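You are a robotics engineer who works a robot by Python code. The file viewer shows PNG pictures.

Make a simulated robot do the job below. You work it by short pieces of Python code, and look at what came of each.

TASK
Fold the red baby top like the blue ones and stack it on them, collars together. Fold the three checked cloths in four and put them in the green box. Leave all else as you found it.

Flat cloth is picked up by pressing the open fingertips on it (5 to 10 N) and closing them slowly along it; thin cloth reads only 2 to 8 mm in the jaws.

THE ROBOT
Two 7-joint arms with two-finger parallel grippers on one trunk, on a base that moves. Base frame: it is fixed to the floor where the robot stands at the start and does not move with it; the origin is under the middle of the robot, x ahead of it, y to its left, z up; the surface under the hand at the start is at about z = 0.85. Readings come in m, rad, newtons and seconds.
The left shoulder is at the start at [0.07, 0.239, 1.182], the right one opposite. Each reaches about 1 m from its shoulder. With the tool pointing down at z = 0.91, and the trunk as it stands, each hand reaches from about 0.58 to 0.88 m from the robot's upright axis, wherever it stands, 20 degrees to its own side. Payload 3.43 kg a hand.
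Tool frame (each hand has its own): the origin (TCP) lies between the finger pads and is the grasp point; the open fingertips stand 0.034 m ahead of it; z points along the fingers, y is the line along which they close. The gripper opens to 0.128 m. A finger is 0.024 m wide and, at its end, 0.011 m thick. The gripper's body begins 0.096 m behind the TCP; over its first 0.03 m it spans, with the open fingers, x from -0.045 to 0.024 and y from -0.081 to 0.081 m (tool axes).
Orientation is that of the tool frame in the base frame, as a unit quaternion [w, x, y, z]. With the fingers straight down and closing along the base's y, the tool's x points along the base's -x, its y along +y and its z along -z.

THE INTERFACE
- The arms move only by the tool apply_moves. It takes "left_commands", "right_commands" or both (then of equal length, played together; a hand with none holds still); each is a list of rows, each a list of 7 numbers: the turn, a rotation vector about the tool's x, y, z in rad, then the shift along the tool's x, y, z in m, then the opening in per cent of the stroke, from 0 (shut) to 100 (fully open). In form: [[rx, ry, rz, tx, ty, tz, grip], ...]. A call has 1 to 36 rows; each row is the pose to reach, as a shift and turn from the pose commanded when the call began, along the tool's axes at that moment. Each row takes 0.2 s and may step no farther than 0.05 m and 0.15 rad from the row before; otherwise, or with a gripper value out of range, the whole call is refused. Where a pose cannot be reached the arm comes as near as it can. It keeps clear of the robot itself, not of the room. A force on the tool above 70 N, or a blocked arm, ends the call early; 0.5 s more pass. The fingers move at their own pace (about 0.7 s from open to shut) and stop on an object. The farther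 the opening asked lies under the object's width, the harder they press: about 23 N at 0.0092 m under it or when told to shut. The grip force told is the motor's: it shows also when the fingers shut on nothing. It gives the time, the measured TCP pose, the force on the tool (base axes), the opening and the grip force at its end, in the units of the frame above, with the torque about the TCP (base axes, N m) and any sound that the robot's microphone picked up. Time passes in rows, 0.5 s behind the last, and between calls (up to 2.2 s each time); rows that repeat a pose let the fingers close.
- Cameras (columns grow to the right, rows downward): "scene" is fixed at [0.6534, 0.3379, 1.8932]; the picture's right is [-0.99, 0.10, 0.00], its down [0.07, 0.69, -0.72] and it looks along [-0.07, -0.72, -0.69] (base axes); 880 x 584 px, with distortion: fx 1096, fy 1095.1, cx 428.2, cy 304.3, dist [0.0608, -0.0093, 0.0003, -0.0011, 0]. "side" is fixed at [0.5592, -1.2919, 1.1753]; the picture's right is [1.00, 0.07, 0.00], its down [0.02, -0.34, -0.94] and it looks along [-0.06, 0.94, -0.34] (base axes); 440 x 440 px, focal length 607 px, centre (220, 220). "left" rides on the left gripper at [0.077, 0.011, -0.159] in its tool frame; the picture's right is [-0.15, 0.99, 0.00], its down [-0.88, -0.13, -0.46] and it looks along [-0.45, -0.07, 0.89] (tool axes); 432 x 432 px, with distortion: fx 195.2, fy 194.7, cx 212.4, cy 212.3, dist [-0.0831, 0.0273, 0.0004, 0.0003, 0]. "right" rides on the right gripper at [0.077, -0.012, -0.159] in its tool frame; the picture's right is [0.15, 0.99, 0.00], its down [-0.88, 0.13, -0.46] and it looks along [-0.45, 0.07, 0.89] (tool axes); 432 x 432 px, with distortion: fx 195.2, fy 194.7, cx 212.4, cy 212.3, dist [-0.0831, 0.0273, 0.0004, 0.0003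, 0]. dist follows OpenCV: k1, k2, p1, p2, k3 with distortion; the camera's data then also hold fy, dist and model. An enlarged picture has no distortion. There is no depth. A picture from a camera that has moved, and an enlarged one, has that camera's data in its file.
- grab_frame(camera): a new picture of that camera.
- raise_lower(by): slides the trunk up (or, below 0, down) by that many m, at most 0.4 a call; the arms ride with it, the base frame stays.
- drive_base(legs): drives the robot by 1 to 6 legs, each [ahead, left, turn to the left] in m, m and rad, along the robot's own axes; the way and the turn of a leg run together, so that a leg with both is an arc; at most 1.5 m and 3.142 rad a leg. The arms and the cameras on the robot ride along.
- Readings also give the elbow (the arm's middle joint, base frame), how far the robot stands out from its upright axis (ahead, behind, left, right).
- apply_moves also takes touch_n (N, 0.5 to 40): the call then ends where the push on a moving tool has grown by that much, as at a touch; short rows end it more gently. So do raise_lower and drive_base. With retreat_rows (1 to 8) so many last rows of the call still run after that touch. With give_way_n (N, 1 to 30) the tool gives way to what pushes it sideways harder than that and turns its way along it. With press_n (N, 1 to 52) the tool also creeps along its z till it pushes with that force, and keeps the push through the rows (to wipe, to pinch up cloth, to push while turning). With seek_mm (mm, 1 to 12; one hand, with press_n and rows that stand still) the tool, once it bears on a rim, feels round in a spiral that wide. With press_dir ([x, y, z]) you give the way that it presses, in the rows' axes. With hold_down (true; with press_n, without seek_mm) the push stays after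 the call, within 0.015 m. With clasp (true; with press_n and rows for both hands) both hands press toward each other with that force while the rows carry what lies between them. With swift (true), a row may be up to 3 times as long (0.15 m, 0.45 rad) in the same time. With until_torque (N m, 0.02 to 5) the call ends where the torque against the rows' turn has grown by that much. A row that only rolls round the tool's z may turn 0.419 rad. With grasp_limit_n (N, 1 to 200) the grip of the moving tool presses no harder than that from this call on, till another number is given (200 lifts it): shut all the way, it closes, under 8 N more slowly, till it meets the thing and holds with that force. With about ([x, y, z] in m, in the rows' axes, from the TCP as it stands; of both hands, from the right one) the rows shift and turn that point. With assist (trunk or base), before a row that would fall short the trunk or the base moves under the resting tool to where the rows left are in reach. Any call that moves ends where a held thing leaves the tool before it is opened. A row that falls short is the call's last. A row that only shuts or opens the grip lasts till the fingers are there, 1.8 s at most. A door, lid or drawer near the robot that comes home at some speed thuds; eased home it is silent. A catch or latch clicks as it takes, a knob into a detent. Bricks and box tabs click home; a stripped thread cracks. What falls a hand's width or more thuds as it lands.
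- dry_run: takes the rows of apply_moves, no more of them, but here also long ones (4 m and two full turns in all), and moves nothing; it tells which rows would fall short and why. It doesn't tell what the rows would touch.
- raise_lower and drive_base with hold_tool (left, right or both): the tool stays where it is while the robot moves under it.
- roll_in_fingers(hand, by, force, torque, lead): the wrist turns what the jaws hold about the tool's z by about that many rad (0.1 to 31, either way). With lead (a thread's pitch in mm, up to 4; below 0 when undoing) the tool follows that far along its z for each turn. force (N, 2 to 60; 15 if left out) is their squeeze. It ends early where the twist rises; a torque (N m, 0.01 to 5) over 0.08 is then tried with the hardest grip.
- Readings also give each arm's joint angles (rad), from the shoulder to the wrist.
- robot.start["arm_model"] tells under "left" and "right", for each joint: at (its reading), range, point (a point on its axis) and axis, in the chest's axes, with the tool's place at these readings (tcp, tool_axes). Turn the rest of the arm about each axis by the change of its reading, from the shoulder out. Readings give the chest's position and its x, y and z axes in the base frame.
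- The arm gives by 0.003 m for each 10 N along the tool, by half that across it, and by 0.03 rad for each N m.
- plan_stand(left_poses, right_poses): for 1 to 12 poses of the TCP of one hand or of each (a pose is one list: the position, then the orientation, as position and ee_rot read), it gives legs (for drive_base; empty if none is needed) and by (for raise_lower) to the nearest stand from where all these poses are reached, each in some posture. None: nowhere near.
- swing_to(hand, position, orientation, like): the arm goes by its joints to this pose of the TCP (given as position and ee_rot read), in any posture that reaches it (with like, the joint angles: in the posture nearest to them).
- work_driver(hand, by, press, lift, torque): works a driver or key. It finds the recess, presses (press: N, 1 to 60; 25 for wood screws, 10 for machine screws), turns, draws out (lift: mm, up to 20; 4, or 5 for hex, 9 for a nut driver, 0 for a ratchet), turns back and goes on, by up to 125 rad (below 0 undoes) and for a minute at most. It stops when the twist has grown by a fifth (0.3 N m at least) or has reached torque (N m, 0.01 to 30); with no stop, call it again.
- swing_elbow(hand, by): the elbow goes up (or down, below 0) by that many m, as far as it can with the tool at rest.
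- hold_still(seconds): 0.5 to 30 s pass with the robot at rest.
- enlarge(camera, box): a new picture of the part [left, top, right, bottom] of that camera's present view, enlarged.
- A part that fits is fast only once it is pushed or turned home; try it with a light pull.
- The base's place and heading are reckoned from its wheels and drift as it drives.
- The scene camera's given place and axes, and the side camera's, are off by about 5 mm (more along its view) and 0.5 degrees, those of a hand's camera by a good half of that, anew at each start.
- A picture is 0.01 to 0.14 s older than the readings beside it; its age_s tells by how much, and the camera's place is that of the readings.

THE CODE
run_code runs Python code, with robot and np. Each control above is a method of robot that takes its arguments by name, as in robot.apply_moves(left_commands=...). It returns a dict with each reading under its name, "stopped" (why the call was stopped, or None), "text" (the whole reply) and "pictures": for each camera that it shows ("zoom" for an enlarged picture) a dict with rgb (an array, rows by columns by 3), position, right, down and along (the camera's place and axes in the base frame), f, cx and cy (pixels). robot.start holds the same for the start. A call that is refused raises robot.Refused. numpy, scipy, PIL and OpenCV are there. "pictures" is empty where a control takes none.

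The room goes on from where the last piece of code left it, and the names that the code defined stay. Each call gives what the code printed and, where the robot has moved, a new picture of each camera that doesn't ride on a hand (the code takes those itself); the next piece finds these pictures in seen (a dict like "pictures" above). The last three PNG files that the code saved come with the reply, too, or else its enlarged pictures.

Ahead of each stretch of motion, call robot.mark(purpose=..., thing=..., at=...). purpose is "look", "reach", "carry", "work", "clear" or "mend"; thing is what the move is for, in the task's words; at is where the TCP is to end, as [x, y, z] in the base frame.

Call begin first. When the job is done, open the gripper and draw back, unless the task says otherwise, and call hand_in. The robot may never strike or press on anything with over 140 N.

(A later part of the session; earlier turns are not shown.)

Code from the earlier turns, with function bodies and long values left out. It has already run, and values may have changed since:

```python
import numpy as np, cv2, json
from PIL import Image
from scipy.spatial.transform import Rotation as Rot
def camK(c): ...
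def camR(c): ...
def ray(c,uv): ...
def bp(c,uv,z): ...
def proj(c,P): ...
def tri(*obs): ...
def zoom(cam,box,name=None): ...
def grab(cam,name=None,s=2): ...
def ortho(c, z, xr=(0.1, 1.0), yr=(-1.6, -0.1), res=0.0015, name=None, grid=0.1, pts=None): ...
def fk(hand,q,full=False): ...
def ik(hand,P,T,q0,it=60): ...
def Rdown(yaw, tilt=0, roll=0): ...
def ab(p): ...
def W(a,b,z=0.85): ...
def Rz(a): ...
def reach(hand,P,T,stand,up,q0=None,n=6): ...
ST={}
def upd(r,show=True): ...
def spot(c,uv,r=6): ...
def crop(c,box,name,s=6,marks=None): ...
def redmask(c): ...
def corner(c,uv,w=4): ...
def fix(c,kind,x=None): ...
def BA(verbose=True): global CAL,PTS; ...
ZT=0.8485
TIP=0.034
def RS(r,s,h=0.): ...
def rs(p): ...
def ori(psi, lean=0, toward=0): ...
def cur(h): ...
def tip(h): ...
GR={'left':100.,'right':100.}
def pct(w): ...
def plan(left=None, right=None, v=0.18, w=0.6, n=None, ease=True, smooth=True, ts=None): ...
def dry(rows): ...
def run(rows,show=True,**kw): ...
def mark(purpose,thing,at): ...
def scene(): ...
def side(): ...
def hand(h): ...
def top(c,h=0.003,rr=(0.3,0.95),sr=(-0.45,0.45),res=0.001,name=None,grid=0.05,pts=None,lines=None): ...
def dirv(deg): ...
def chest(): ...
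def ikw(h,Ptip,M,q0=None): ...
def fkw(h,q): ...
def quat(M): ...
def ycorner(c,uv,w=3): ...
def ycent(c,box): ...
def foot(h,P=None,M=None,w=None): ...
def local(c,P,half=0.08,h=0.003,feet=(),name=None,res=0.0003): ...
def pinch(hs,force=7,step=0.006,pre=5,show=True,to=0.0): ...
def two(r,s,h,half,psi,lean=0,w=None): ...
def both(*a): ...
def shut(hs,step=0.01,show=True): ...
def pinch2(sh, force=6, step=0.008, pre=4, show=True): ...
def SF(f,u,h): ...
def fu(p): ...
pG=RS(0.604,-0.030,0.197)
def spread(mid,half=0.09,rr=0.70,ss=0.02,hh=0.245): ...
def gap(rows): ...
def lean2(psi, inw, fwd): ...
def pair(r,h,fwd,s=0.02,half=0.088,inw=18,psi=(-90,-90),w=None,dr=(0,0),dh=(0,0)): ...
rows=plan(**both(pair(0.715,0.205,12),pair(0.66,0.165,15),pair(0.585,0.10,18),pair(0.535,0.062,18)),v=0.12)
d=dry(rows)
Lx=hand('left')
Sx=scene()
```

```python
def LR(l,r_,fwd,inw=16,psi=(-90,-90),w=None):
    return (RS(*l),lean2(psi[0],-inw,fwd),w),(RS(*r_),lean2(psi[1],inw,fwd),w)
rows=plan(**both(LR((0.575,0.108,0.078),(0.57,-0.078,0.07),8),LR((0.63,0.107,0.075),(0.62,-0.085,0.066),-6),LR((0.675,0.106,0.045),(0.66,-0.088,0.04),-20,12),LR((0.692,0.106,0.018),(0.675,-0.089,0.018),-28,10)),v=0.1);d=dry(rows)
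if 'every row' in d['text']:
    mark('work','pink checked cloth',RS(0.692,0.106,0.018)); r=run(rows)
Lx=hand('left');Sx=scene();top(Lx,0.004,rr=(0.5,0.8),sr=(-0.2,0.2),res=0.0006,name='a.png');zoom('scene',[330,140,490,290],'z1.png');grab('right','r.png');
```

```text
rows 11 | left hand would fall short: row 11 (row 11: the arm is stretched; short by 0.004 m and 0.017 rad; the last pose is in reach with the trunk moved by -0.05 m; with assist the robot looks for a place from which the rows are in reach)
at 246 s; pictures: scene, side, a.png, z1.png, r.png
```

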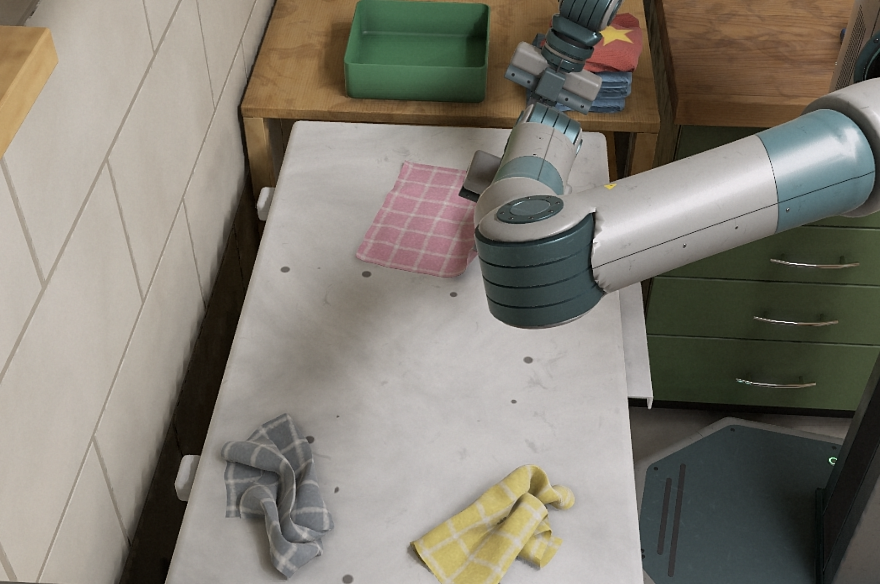

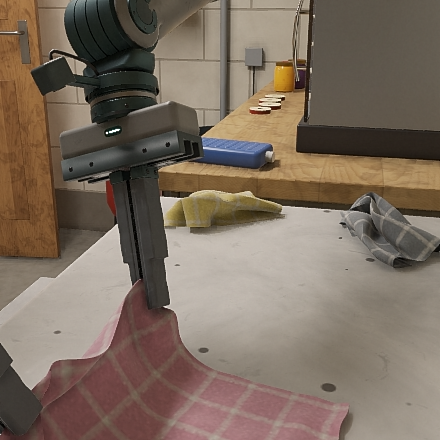

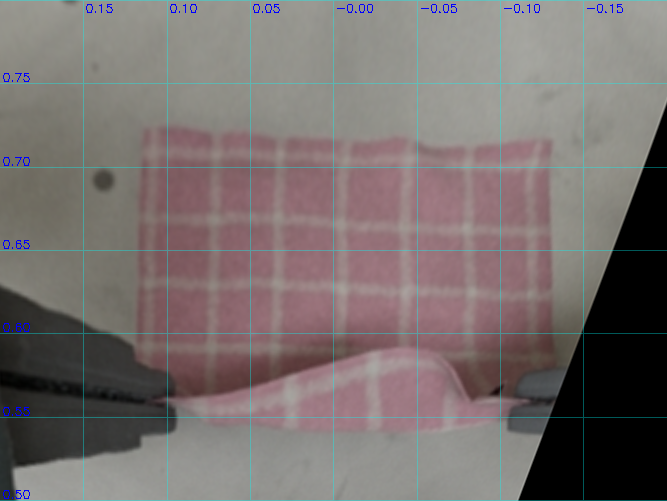

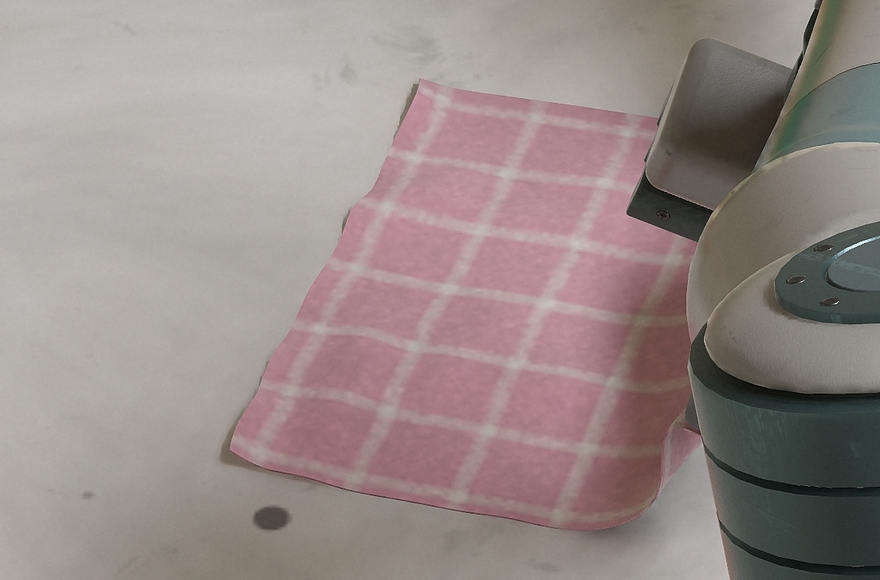

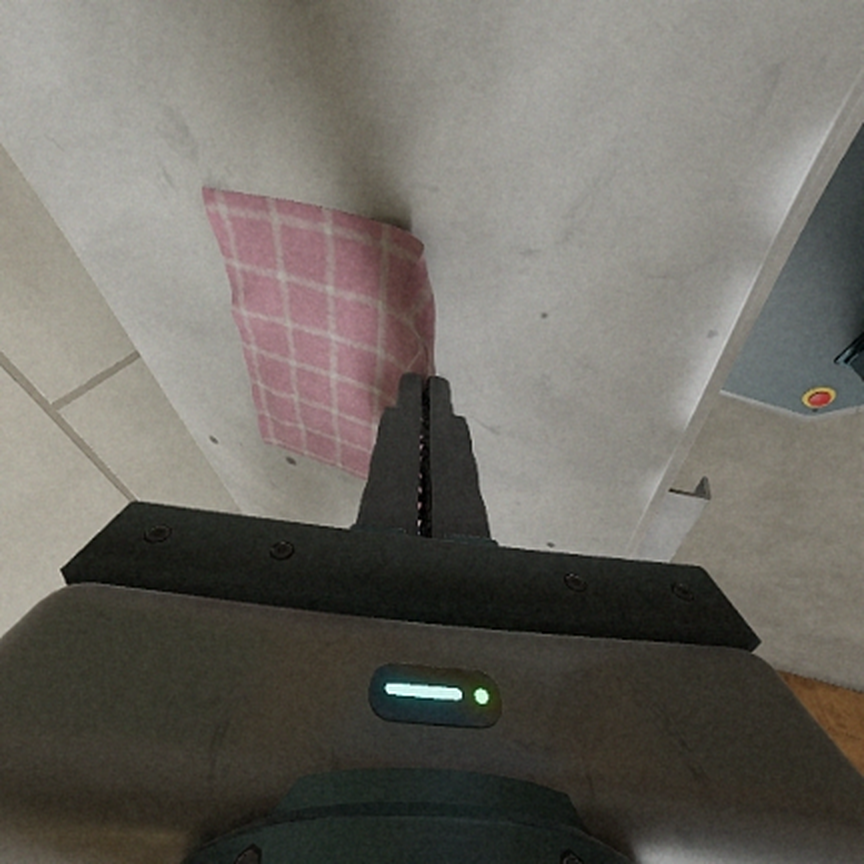

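```python
def go(rows,purpose,thing,at,**kw):
    d=dry(rows)
    if 'every row' not in d['text']: raise Exception('not in reach')
    mark(purpose,thing,at);return run(rows,**kw)
rows=plan(**both(LR((0.575,0.108,0.078),(0.57,-0.078,0.07),8),LR((0.63,0.107,0.075),(0.62,-0.085,0.066),-5),LR((0.675,0.106,0.045),(0.66,-0.088,0.04),-16,12),LR((0.692,0.106,0.016),(0.675,-0.089,0.016),-22,10)),v=0.1)
go(rows,'work','pink checked cloth',RS(0.692,0.106,0.016))
Lx=hand('left');Sx=scene();top(Lx,0.004,rr=(0.5,0.8),sr=(-0.2,0.2),res=0.0006,name='a.png');zoom('scene',[330,140,490,290],'z1.png');grab('right','r.png');
```

```text
rows 11 | every row is in reach
t 249.1 stop:None
  left [ 0.6362 -0.8484  0.8947] F [-1.5 -3.2  0.5] w 0.0020 gf 1.8 q [ 1.42  0.18 -1.82  0.69 -1.11  1.54 -1.11]
  right [ 0.5524 -1.0364  0.8963] F [-1.1  1.3  2.1] w 0.0023 gf 18.8 q [ 1.23  0.21 -1.25  0.84 -1.61  1.73  2.19]
  tip left [0.6925 0.1047 0.0153]
  tip right [ 0.6761 -0.0884  0.0168]
at 249 s; pictures: scene, side, a.png, z1.png, r.png
```

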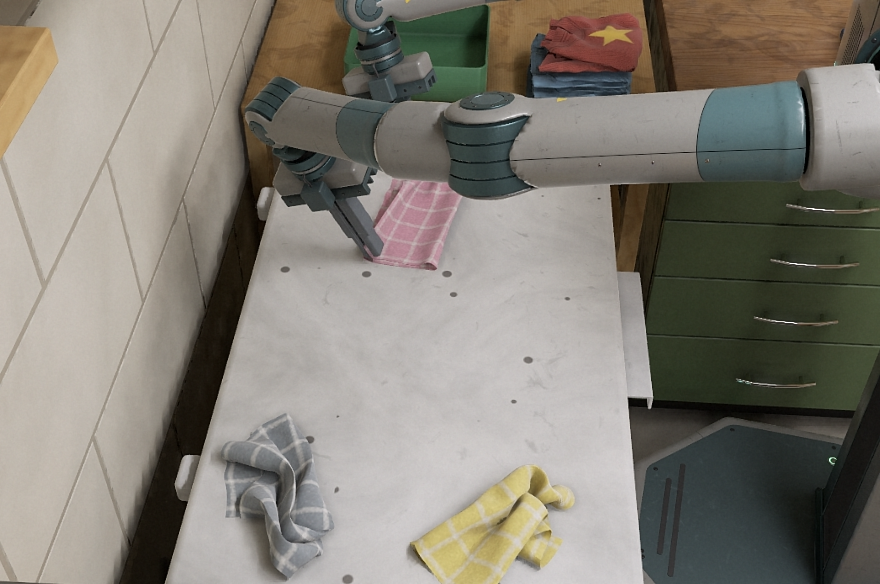

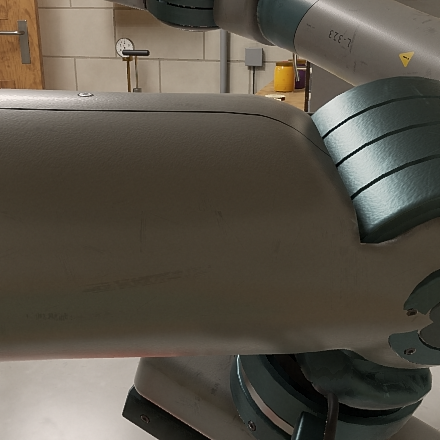

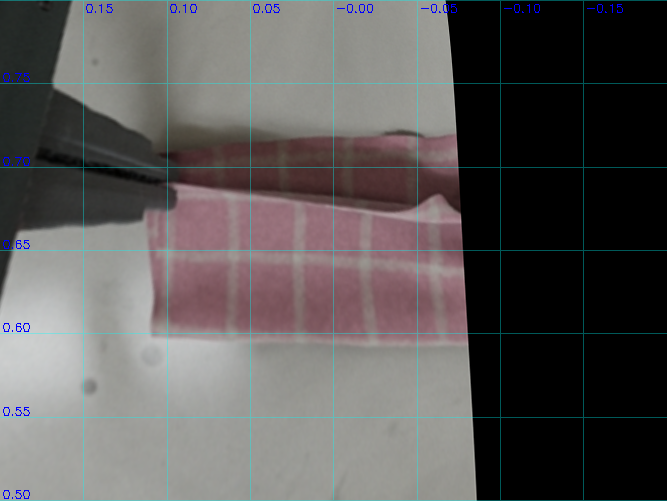

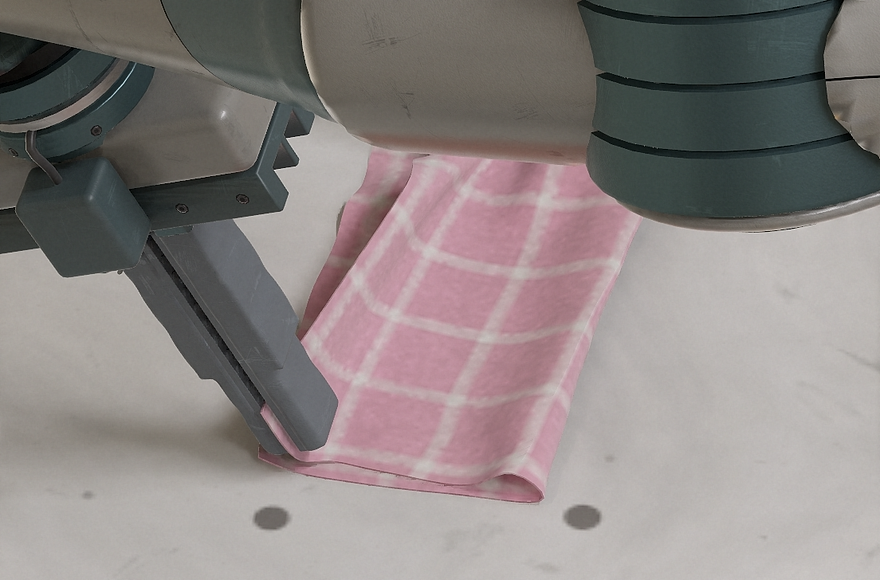

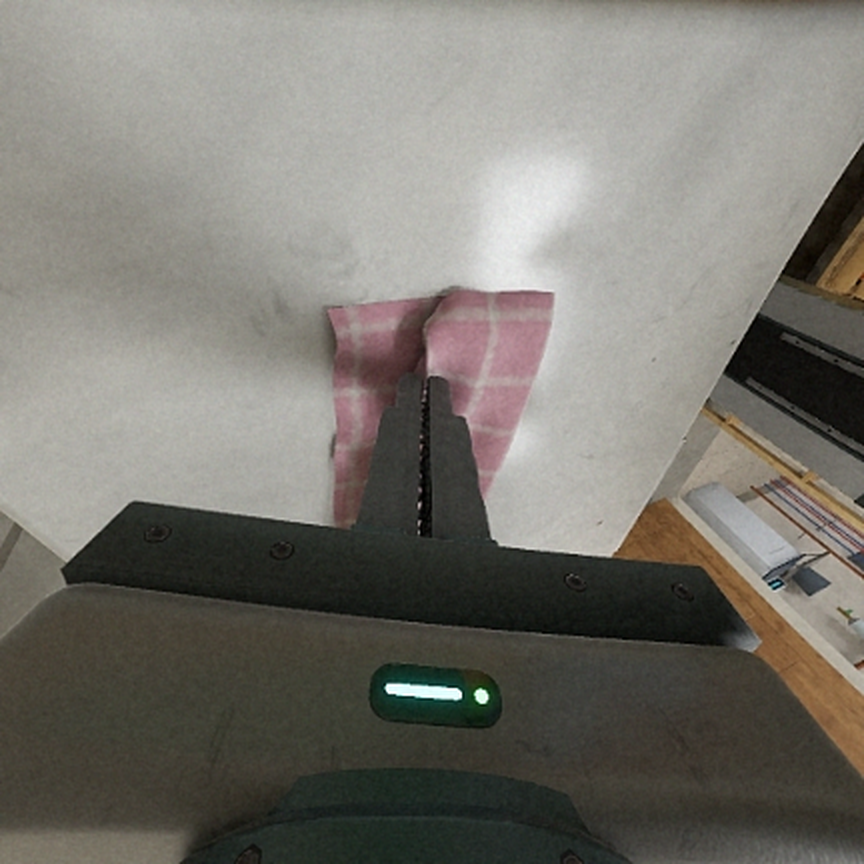

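```python
sc=scene();sd=side()
Image.fromarray(sc['rgb']).resize((1320,876),Image.LANCZOS).save('a.png')
L=hand('left');Rr_=hand('right')
im=np.hstack([L['rgb'],Rr_['rgb']]);Image.fromarray(im).resize((1728,864),Image.LANCZOS).save('b.png')
Image.fromarray(sd['rgb']).resize((880,880),Image.LANCZOS).save('c.png')
for h in('left','right'): print(h,rs(tip(h)),ST[h+'_gripper_width'],ST[h+'_joint angles'])
```

```text
left [0.6925 0.1047 0.0153] 0.002 [1.421, 0.178, -1.822, 0.693, -1.108, 1.536, -1.112]
right [ 0.6761 -0.0884  0.0168] 0.0023 [1.229, 0.209, -1.253, 0.845, -1.614, 1.726, 2.187]
at 249 s; pictures: a.png, b.png, c.png
```

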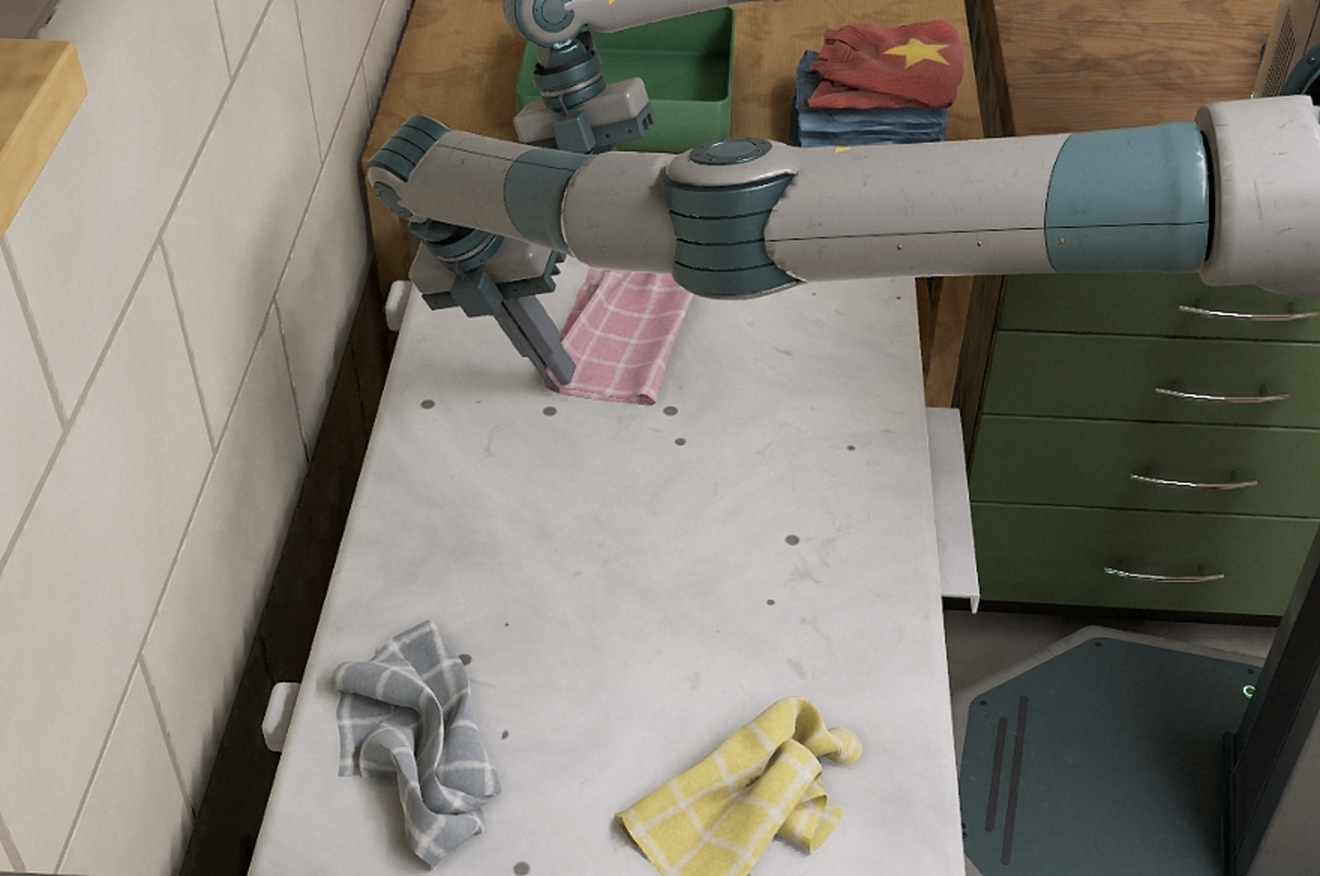

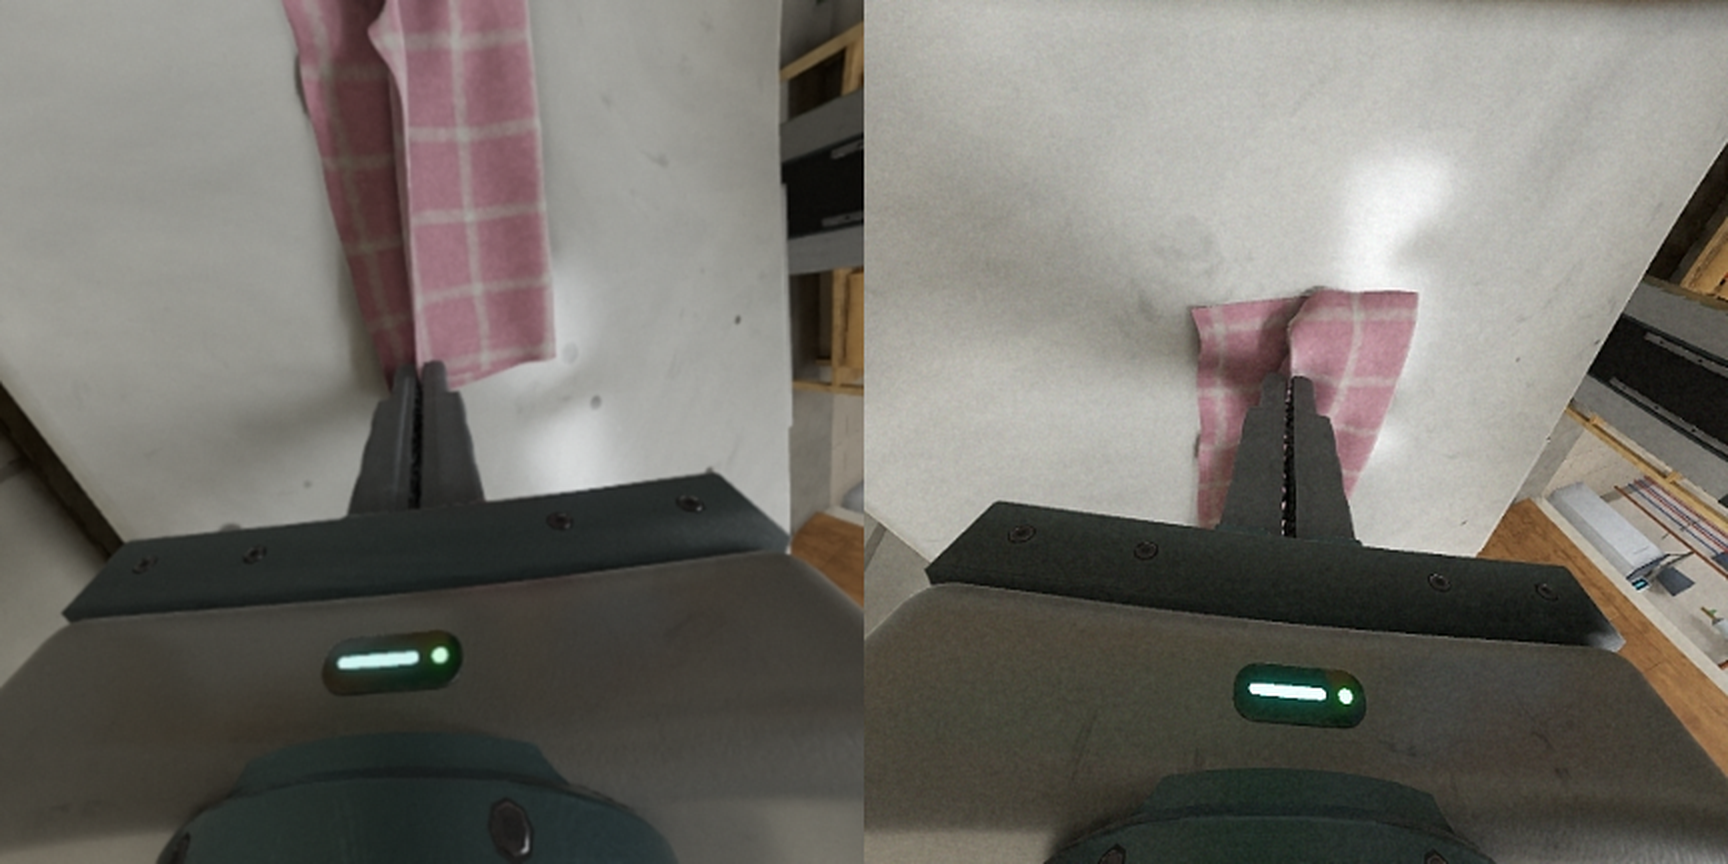

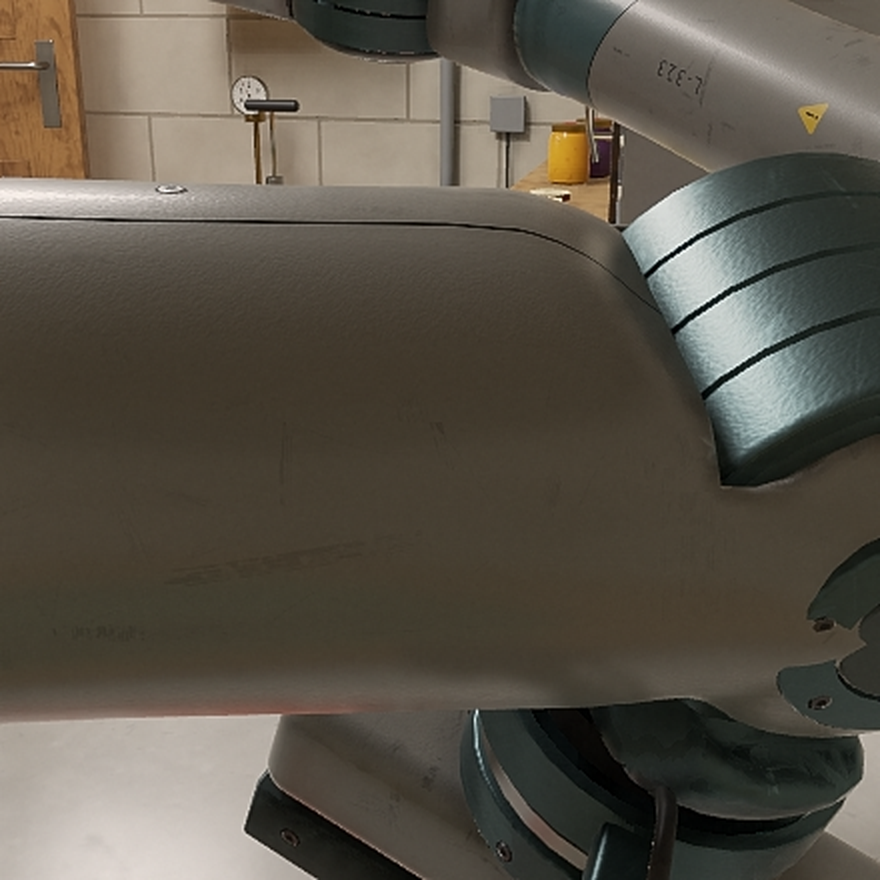

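```python
Lw=[(RS(0.698,0.105,0.017),lean2(-90,-9,-19),0.020),
    (RS(0.720,0.105,0.014),lean2(-90,-6,-10),0.022),
    (RS(0.742,0.107,0.016),lean2(-90,-3,-2),0.022),
    (RS(0.748,0.115,0.05),lean2(-85,0,4),0.026),
    (RS(0.69,0.135,0.13),lean2(-10,0,4),0.04)]
Rw=[(RS(0.683,-0.088,0.018),lean2(-90,9,-19),0.020),
    (RS(0.712,-0.090,0.014),lean2(-90,6,-10),0.022),
    (RS(0.742,-0.092,0.016),lean2(-90,3,-2),0.022),
    (RS(0.748,-0.105,0.05),lean2(-85,3,4),0.026),
    (RS(0.66,-0.20,0.17),lean2(-30,6,4),0.04)]
rows=plan(left=Lw,right=Rw,ts=[0.8,0.6,0.5,0.5,2.4]);d=dry(rows);print(gap(rows).round(3))
```

```text
rows 26 | every row is in reach
[0.194 0.194 0.194 0.194 0.194 0.194 0.194 0.195 0.195 0.197 0.203 0.212
 0.22  0.228 0.236 0.244 0.253 0.263 0.272 0.282 0.293 0.303 0.314 0.325
 0.334 0.339]
at 249 s; pictures: scene, side
```

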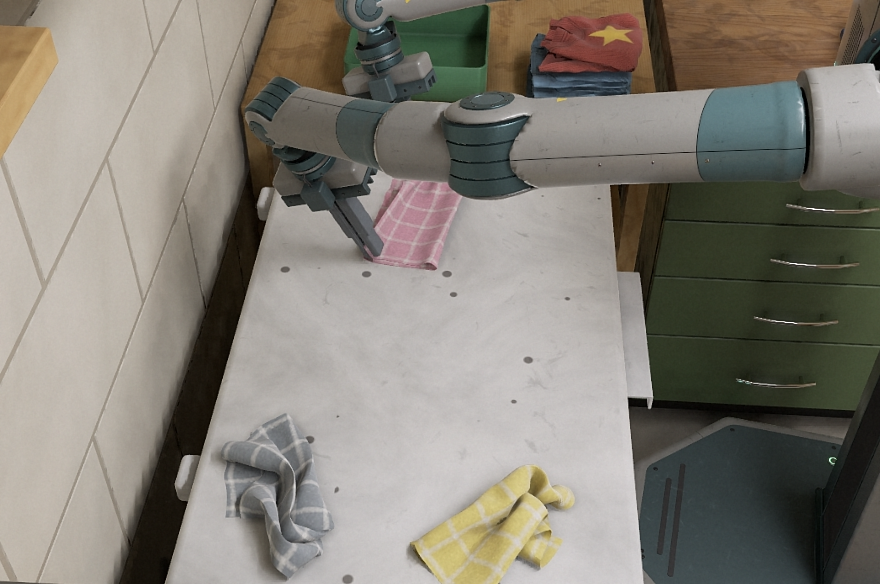

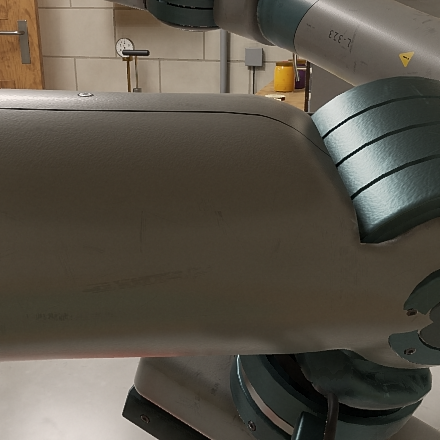

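```python
mark('clear','pink checked cloth',Lw[-1][0]);r=run(rows)
L=hand('left');Rr_=hand('right')
im=np.hstack([L['rgb'],Rr_['rgb']]);Image.fromarray(im).resize((1728,864),Image.LANCZOS).save('b.png')
top(L,0.004,(0.5,0.82),(-0.2,0.2),0.0005,name='a.png',grid=0.02)
top(Rr_,0.004,(0.5,0.82),(-0.2,0.2),0.0005,name='c.png',grid=0.02)
```

```text
t 255.6 stop:None
  left [ 0.6271 -0.8181  1.0135] F [-0.5 -0.4 -1.1] w 0.0394 gf 0.0 q [ 1.82  0.41 -2.07  1.52 -1.37  1.17  0.85]
  right [ 0.4873 -1.1287  1.0526] F [-0.6  0.3 -0.6] w 0.0394 gf 0.1 q [ 1.41  0.67 -1.3   1.67 -1.69  1.64  1.49]
  tip left [0.689  0.1364 0.1311]
  tip right [ 0.66   -0.2     0.1703]
at 256 s; pictures: scene, side, b.png, a.png, c.png
```

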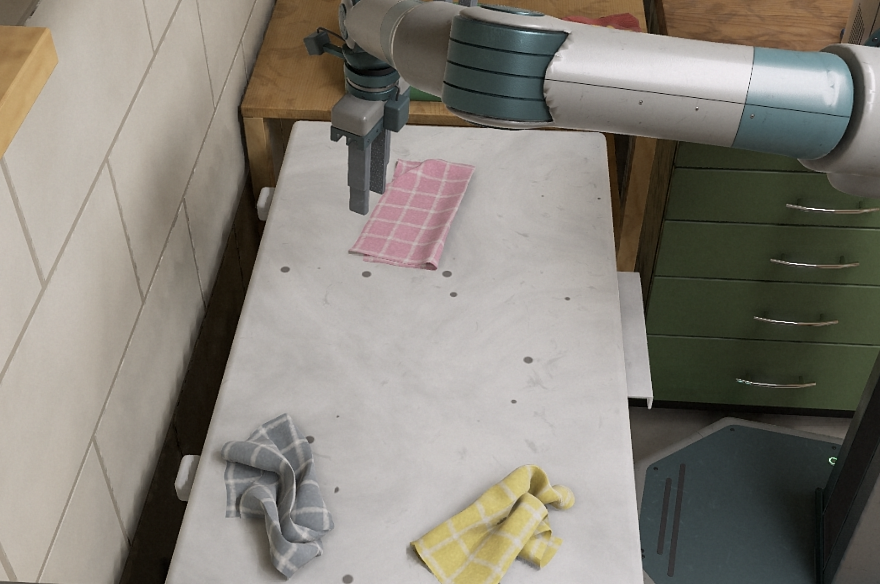

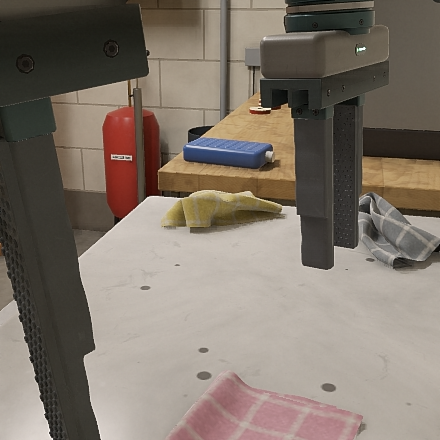

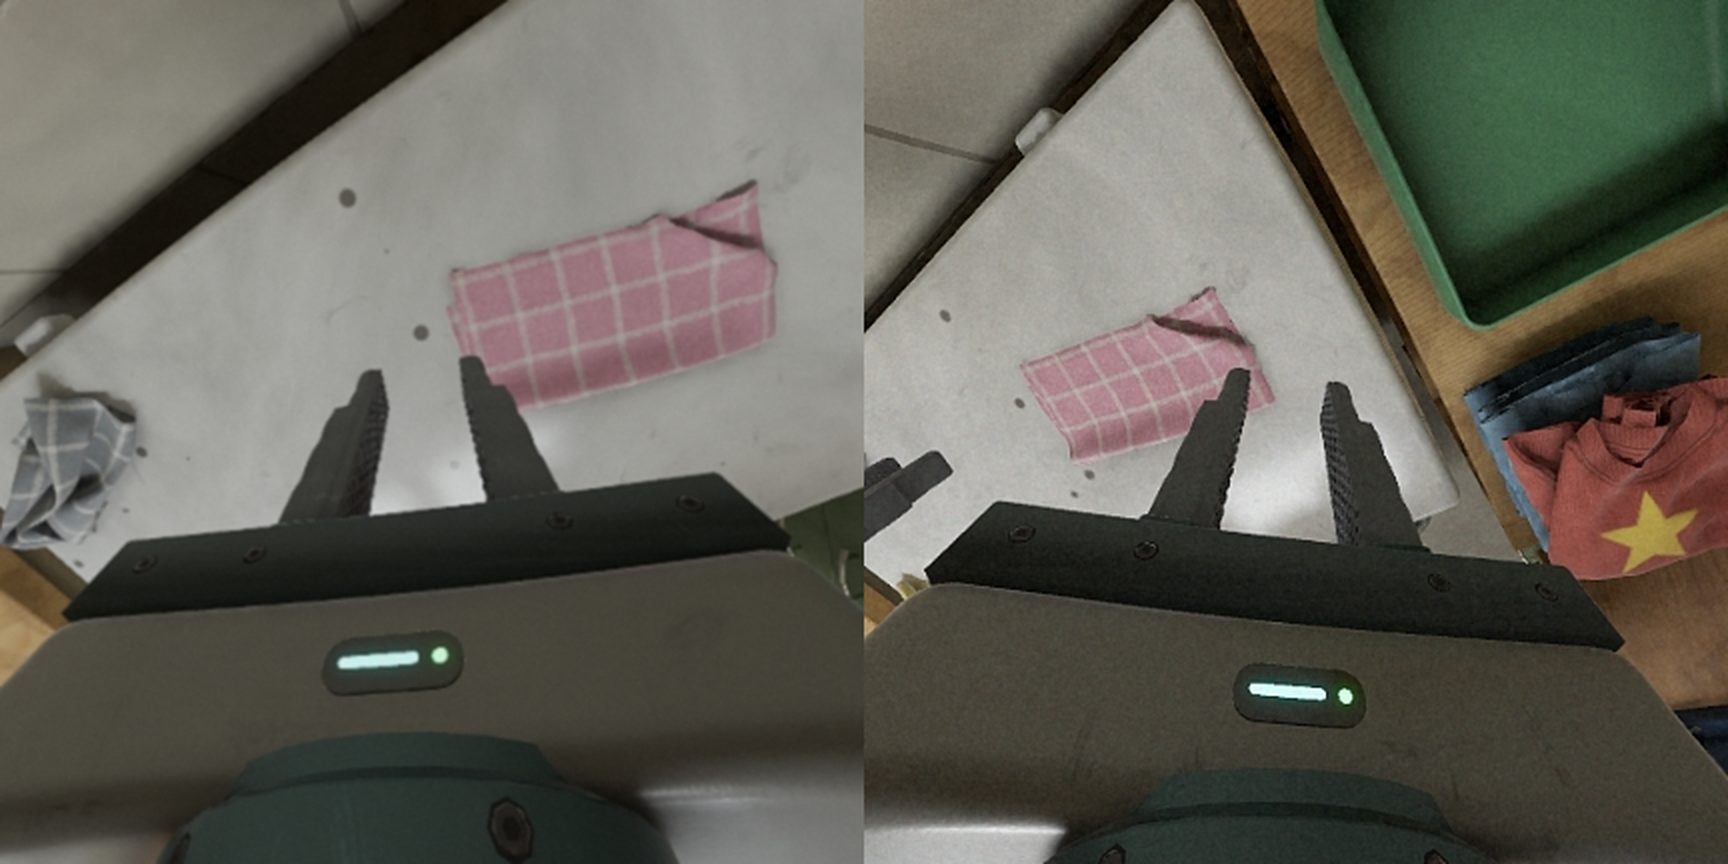

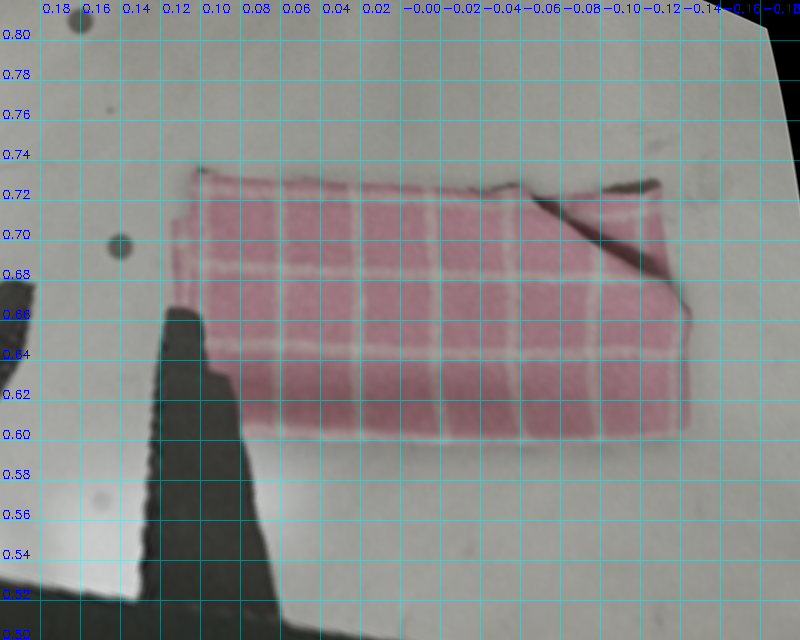

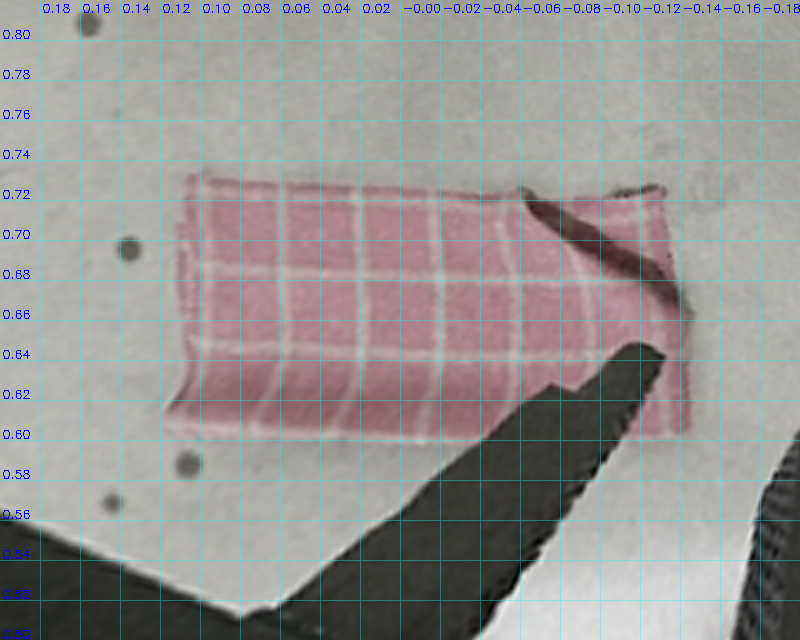

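```python
P=RS(0.70,-0.10,0.005)
u=proj(scene(),P);zs=fix(zoom('scene',[u[0]-50,u[1]-30,u[0]+50,u[1]+45],'a.png'),'scene')
u=proj(L,P);zl=fix(zoom('left',[u[0]-45,u[1]-45,u[0]+45,u[1]+45],'b.png'),'left')
u=proj(Rr_,P);zr=fix(zoom('right',[u[0]-40,u[1]-40,u[0]+40,u[1]+40],'c.png'),'right')
```

```text
at 256 s; pictures: a.png, b.png, c.png
```

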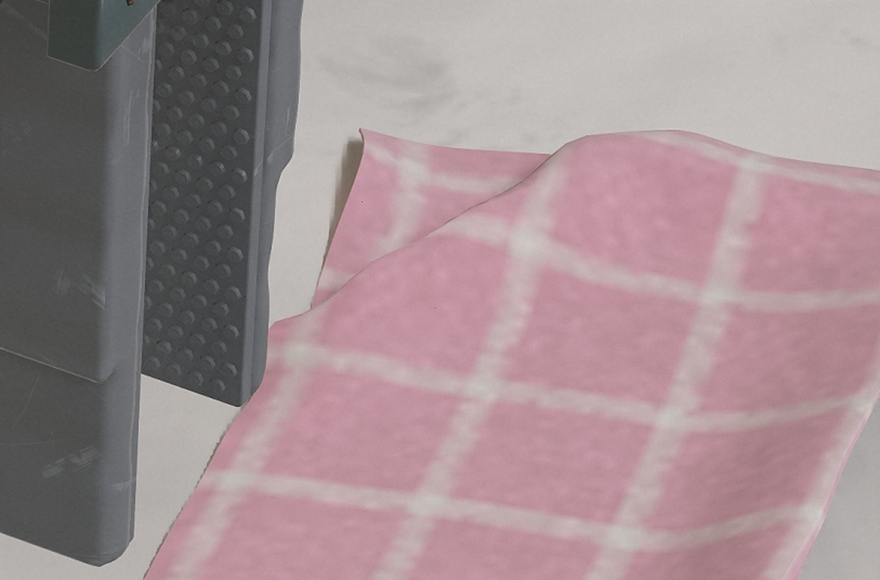

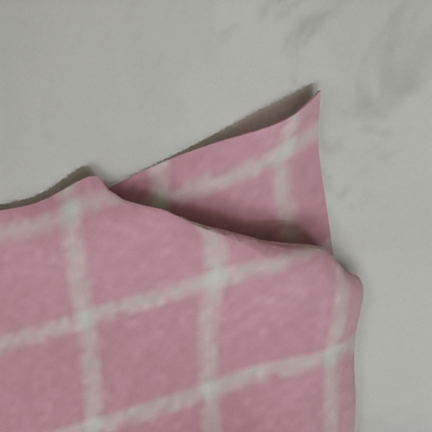

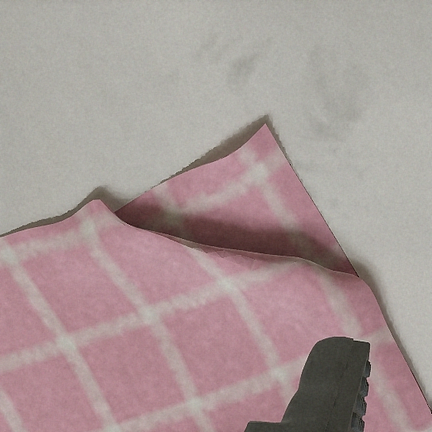

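```python
for nm,a,b,c in [('cross',(527,243),(213,275),(237,285)),('rollend',(272,322),(92,178),(98,201)),('botcorner',(361,130),(319,91),(266,123)),('cross2',(483,387),(85,322),(133,325)),('cross3',(715,295),(209,388),(275,367)),('edgecross',(296,354),(72,215),(88,232))]:
    X,e=tri((zs,a),(zl,b),(zr,c));print(nm,rs(X),e)
X,e=tri((zl,(335,252)),(zr,(345,268)));print(rs(X),e)
for uv in [(150,207),(200,223),(250,236),(300,244),(335,254),(360,282)]:
    print(uv,rs(bp(zl,uv,ZT+0.011)))
for uv in [(150,232),(200,247),(250,255),(300,258),(345,270)]:
    print(uv,rs(bp(zr,uv,ZT+0.011)))
```

```text
cross [ 0.6809 -0.0967  0.0078] [0.0007, 0.0019, 0.0024]
rollend [ 0.7243 -0.0609  0.0061] [0.0003, 0.0009, 0.0012]
botcorner [ 0.7265 -0.1309  0.004 ] [0.0002, 0.0011, 0.0009]
cross2 [ 0.6791 -0.0525  0.0072] [0.0016, 0.0025, 0.0015]
cross3 [ 0.6432 -0.0956  0.0039] [0.0014, 0.0005, 0.0012]
edgecross [ 0.716  -0.0523  0.007 ] [0.0011, 0.0008, 0.0012]
[ 0.6735 -0.137   0.0045] [0.0032, 0.0032]
(150, 207) [ 0.7111 -0.0752  0.011 ]
(200, 223) [ 0.7011 -0.0903  0.011 ]
(250, 236) [ 0.6919 -0.1056  0.011 ]
(300, 244) [ 0.6843 -0.121   0.011 ]
(335, 254) [ 0.6775 -0.1319  0.011 ]
(360, 282) [ 0.6659 -0.1399  0.011 ]
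(150, 232) [ 0.7069 -0.0764  0.011 ]
(200, 247) [ 0.6958 -0.0915  0.011 ]
(250, 255) [ 0.687  -0.1077  0.011 ]
(300, 258) [ 0.6799 -0.1246  0.011 ]
(345, 270) [ 0.6705 -0.1384  0.011 ]
at 256 s; pictures: none, as the robot has not moved
```

```python
nh=-35.3;nv=np.array([np.cos(np.radians(nh)),np.sin(np.radians(nh))]);A_=np.array([0.6885,-0.1085])
c0=A_-0.003*nv
M0=ori(nh+90,2,nh+180)
rows=plan(right=[(RS(c0[0],c0[1]-0.008,0.07),ori(nh+75,2,nh+180),0.03),(RS(*c0,0.014),M0,0.027)],ts=[2.2,0.8])
r=go(rows,'mend','pink checked cloth',RS(*c0,0.006))
Rr_=hand('right');local(Rr_,RS(*c0,0),half=0.07,h=0.006,feet=foot('right'),name='a.png')
u=proj(scene(),RS(*c0,0.005));zs=fix(zoom('scene',[u[0]-50,u[1]-35,u[0]+50,u[1]+35],'b.png'),'scene')
u=proj(Rr_,RS(*c0,0.005));zr=fix(zoom('right',[u[0]-55,u[1]-55,u[0]+55,u[1]+55],'c.png'),'right')
print(ST['right_ft_force'],ST['right_torque'])
```

```text
rows 17 | every row is in reach
t 259.6 stop:None
  left [ 0.6272 -0.8176  1.0135] F [-0.8 -0.4 -1.5] w 0.0394 gf 0.1 q [ 1.82  0.41 -2.07  1.52 -1.37  1.17  0.85]
  right [ 0.547  -1.0476  0.8967] F [-0.4  0.4 -0.2] w 0.0273 gf 0.0 q [ 1.3   0.37 -1.49  1.32 -1.78  1.49 -0.01]
  tip right [ 0.6862 -0.1063  0.0142]
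[-0.4, 0.4, -0.2] [-0.07, -0.06, 0.01]
at 260 s; pictures: scene, side, a.png, b.png, c.png
```

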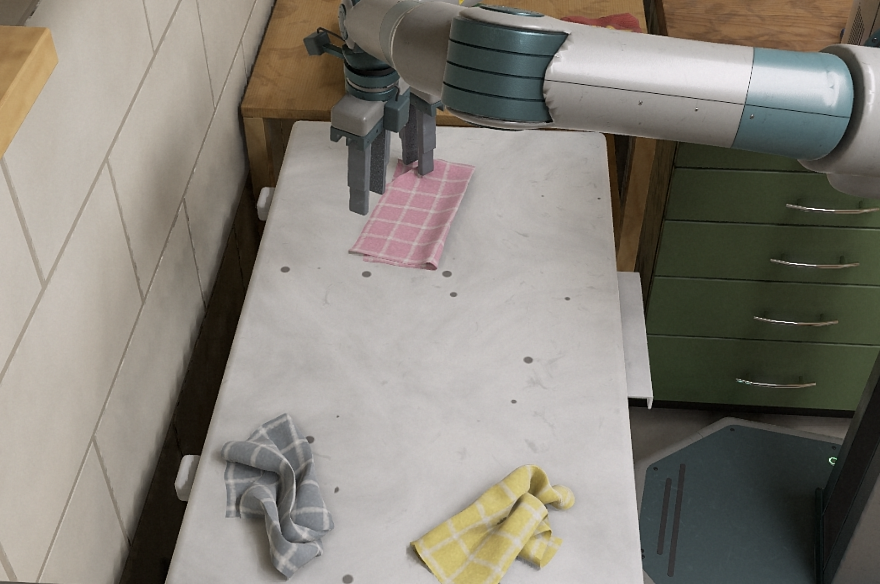

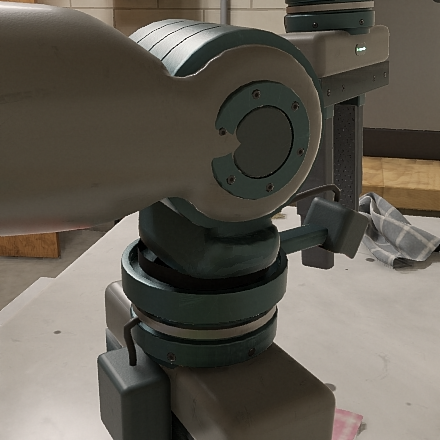

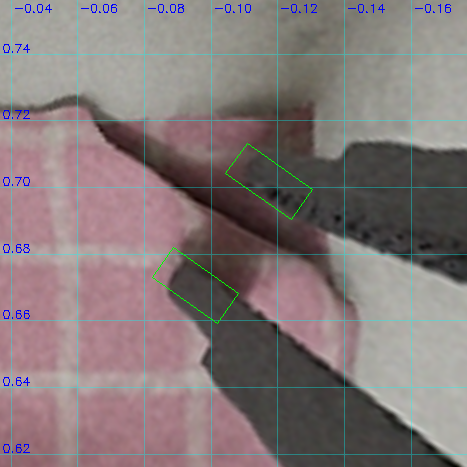

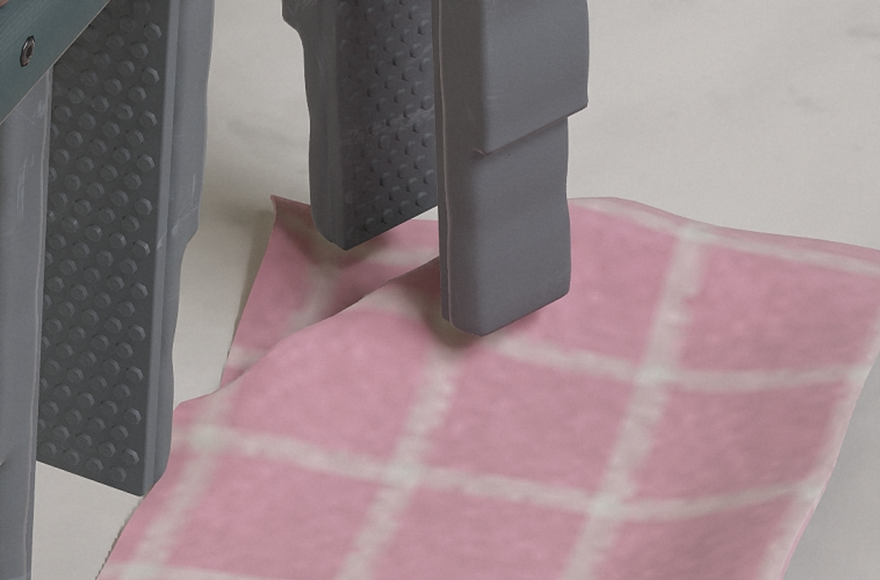

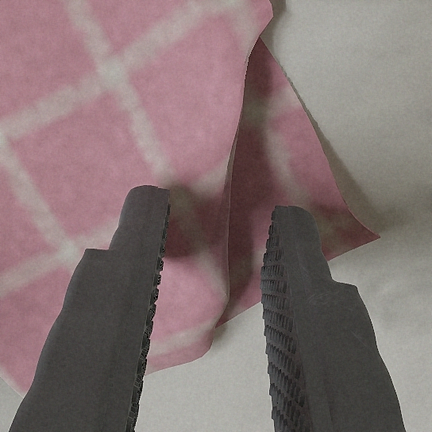

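```python
g=GR['right']
rows=dict(right_commands=[[0,0,0,0,0,z,g] for z in [0.002,0.004,0.0055,0.007,0.008,0.009,0.0097,0.0104,0.011,0.0116,0.0122,0.0128]])
r=run(rows,touch_n=3);print(ST['right_ft_force'],ST['right_torque'],r['text'][:300])
Rr_=hand('right')
u=proj(scene(),RS(*c0,0.005));zs=fix(zoom('scene',[u[0]-50,u[1]-35,u[0]+50,u[1]+35],'b.png'),'scene')
u=proj(Rr_,RS(*c0,0.005));zr=fix(zoom('right',[u[0]-40,u[1]-40,u[0]+40,u[1]+40],'c.png'),'right')
```

```text
t 262.8 stop:stopped in row 12 (right hand): the force on the tool changed by as much as was asked; the commanded pose now lies on the row's line, as far along as the tool got
  left [ 0.6273 -0.8176  1.0132] F [-0.5 -0.3 -1.6] w 0.0394 gf 0.0 q [ 1.82  0.41 -2.07  1.52 -1.37  1.17  0.85]
  right [ 0.547 -1.048  0.886] F [-0.6 -0.1  0.9] w 0.0273 gf 0.0 q [ 1.29  0.36 -1.49  1.3  -1.79  1.48 -0.02]
  tip right [ 0.6863 -0.1067  0.0035]
[-0.6, -0.1, 0.9] [0.06, -0.07, 0.01] clock: 262.8
left_position: [0.6273, -0.8176, 1.0132]
left_ee_rot: [0.0, 0.967, -0.253, 0.036]
left_ft_force: [-0.5, -0.3, -1.6]
left_torque: [0.02, -0.14, -0.01]
left_gripper_width: 0.0394
left_gripper_force: 0.0
left_joint angles: [1.824, 0.412, -2.066, 1.515, -1.374, 1.168, 0.846]
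left_elbow: [0.
at 263 s; pictures: scene, side, b.png, c.png
```

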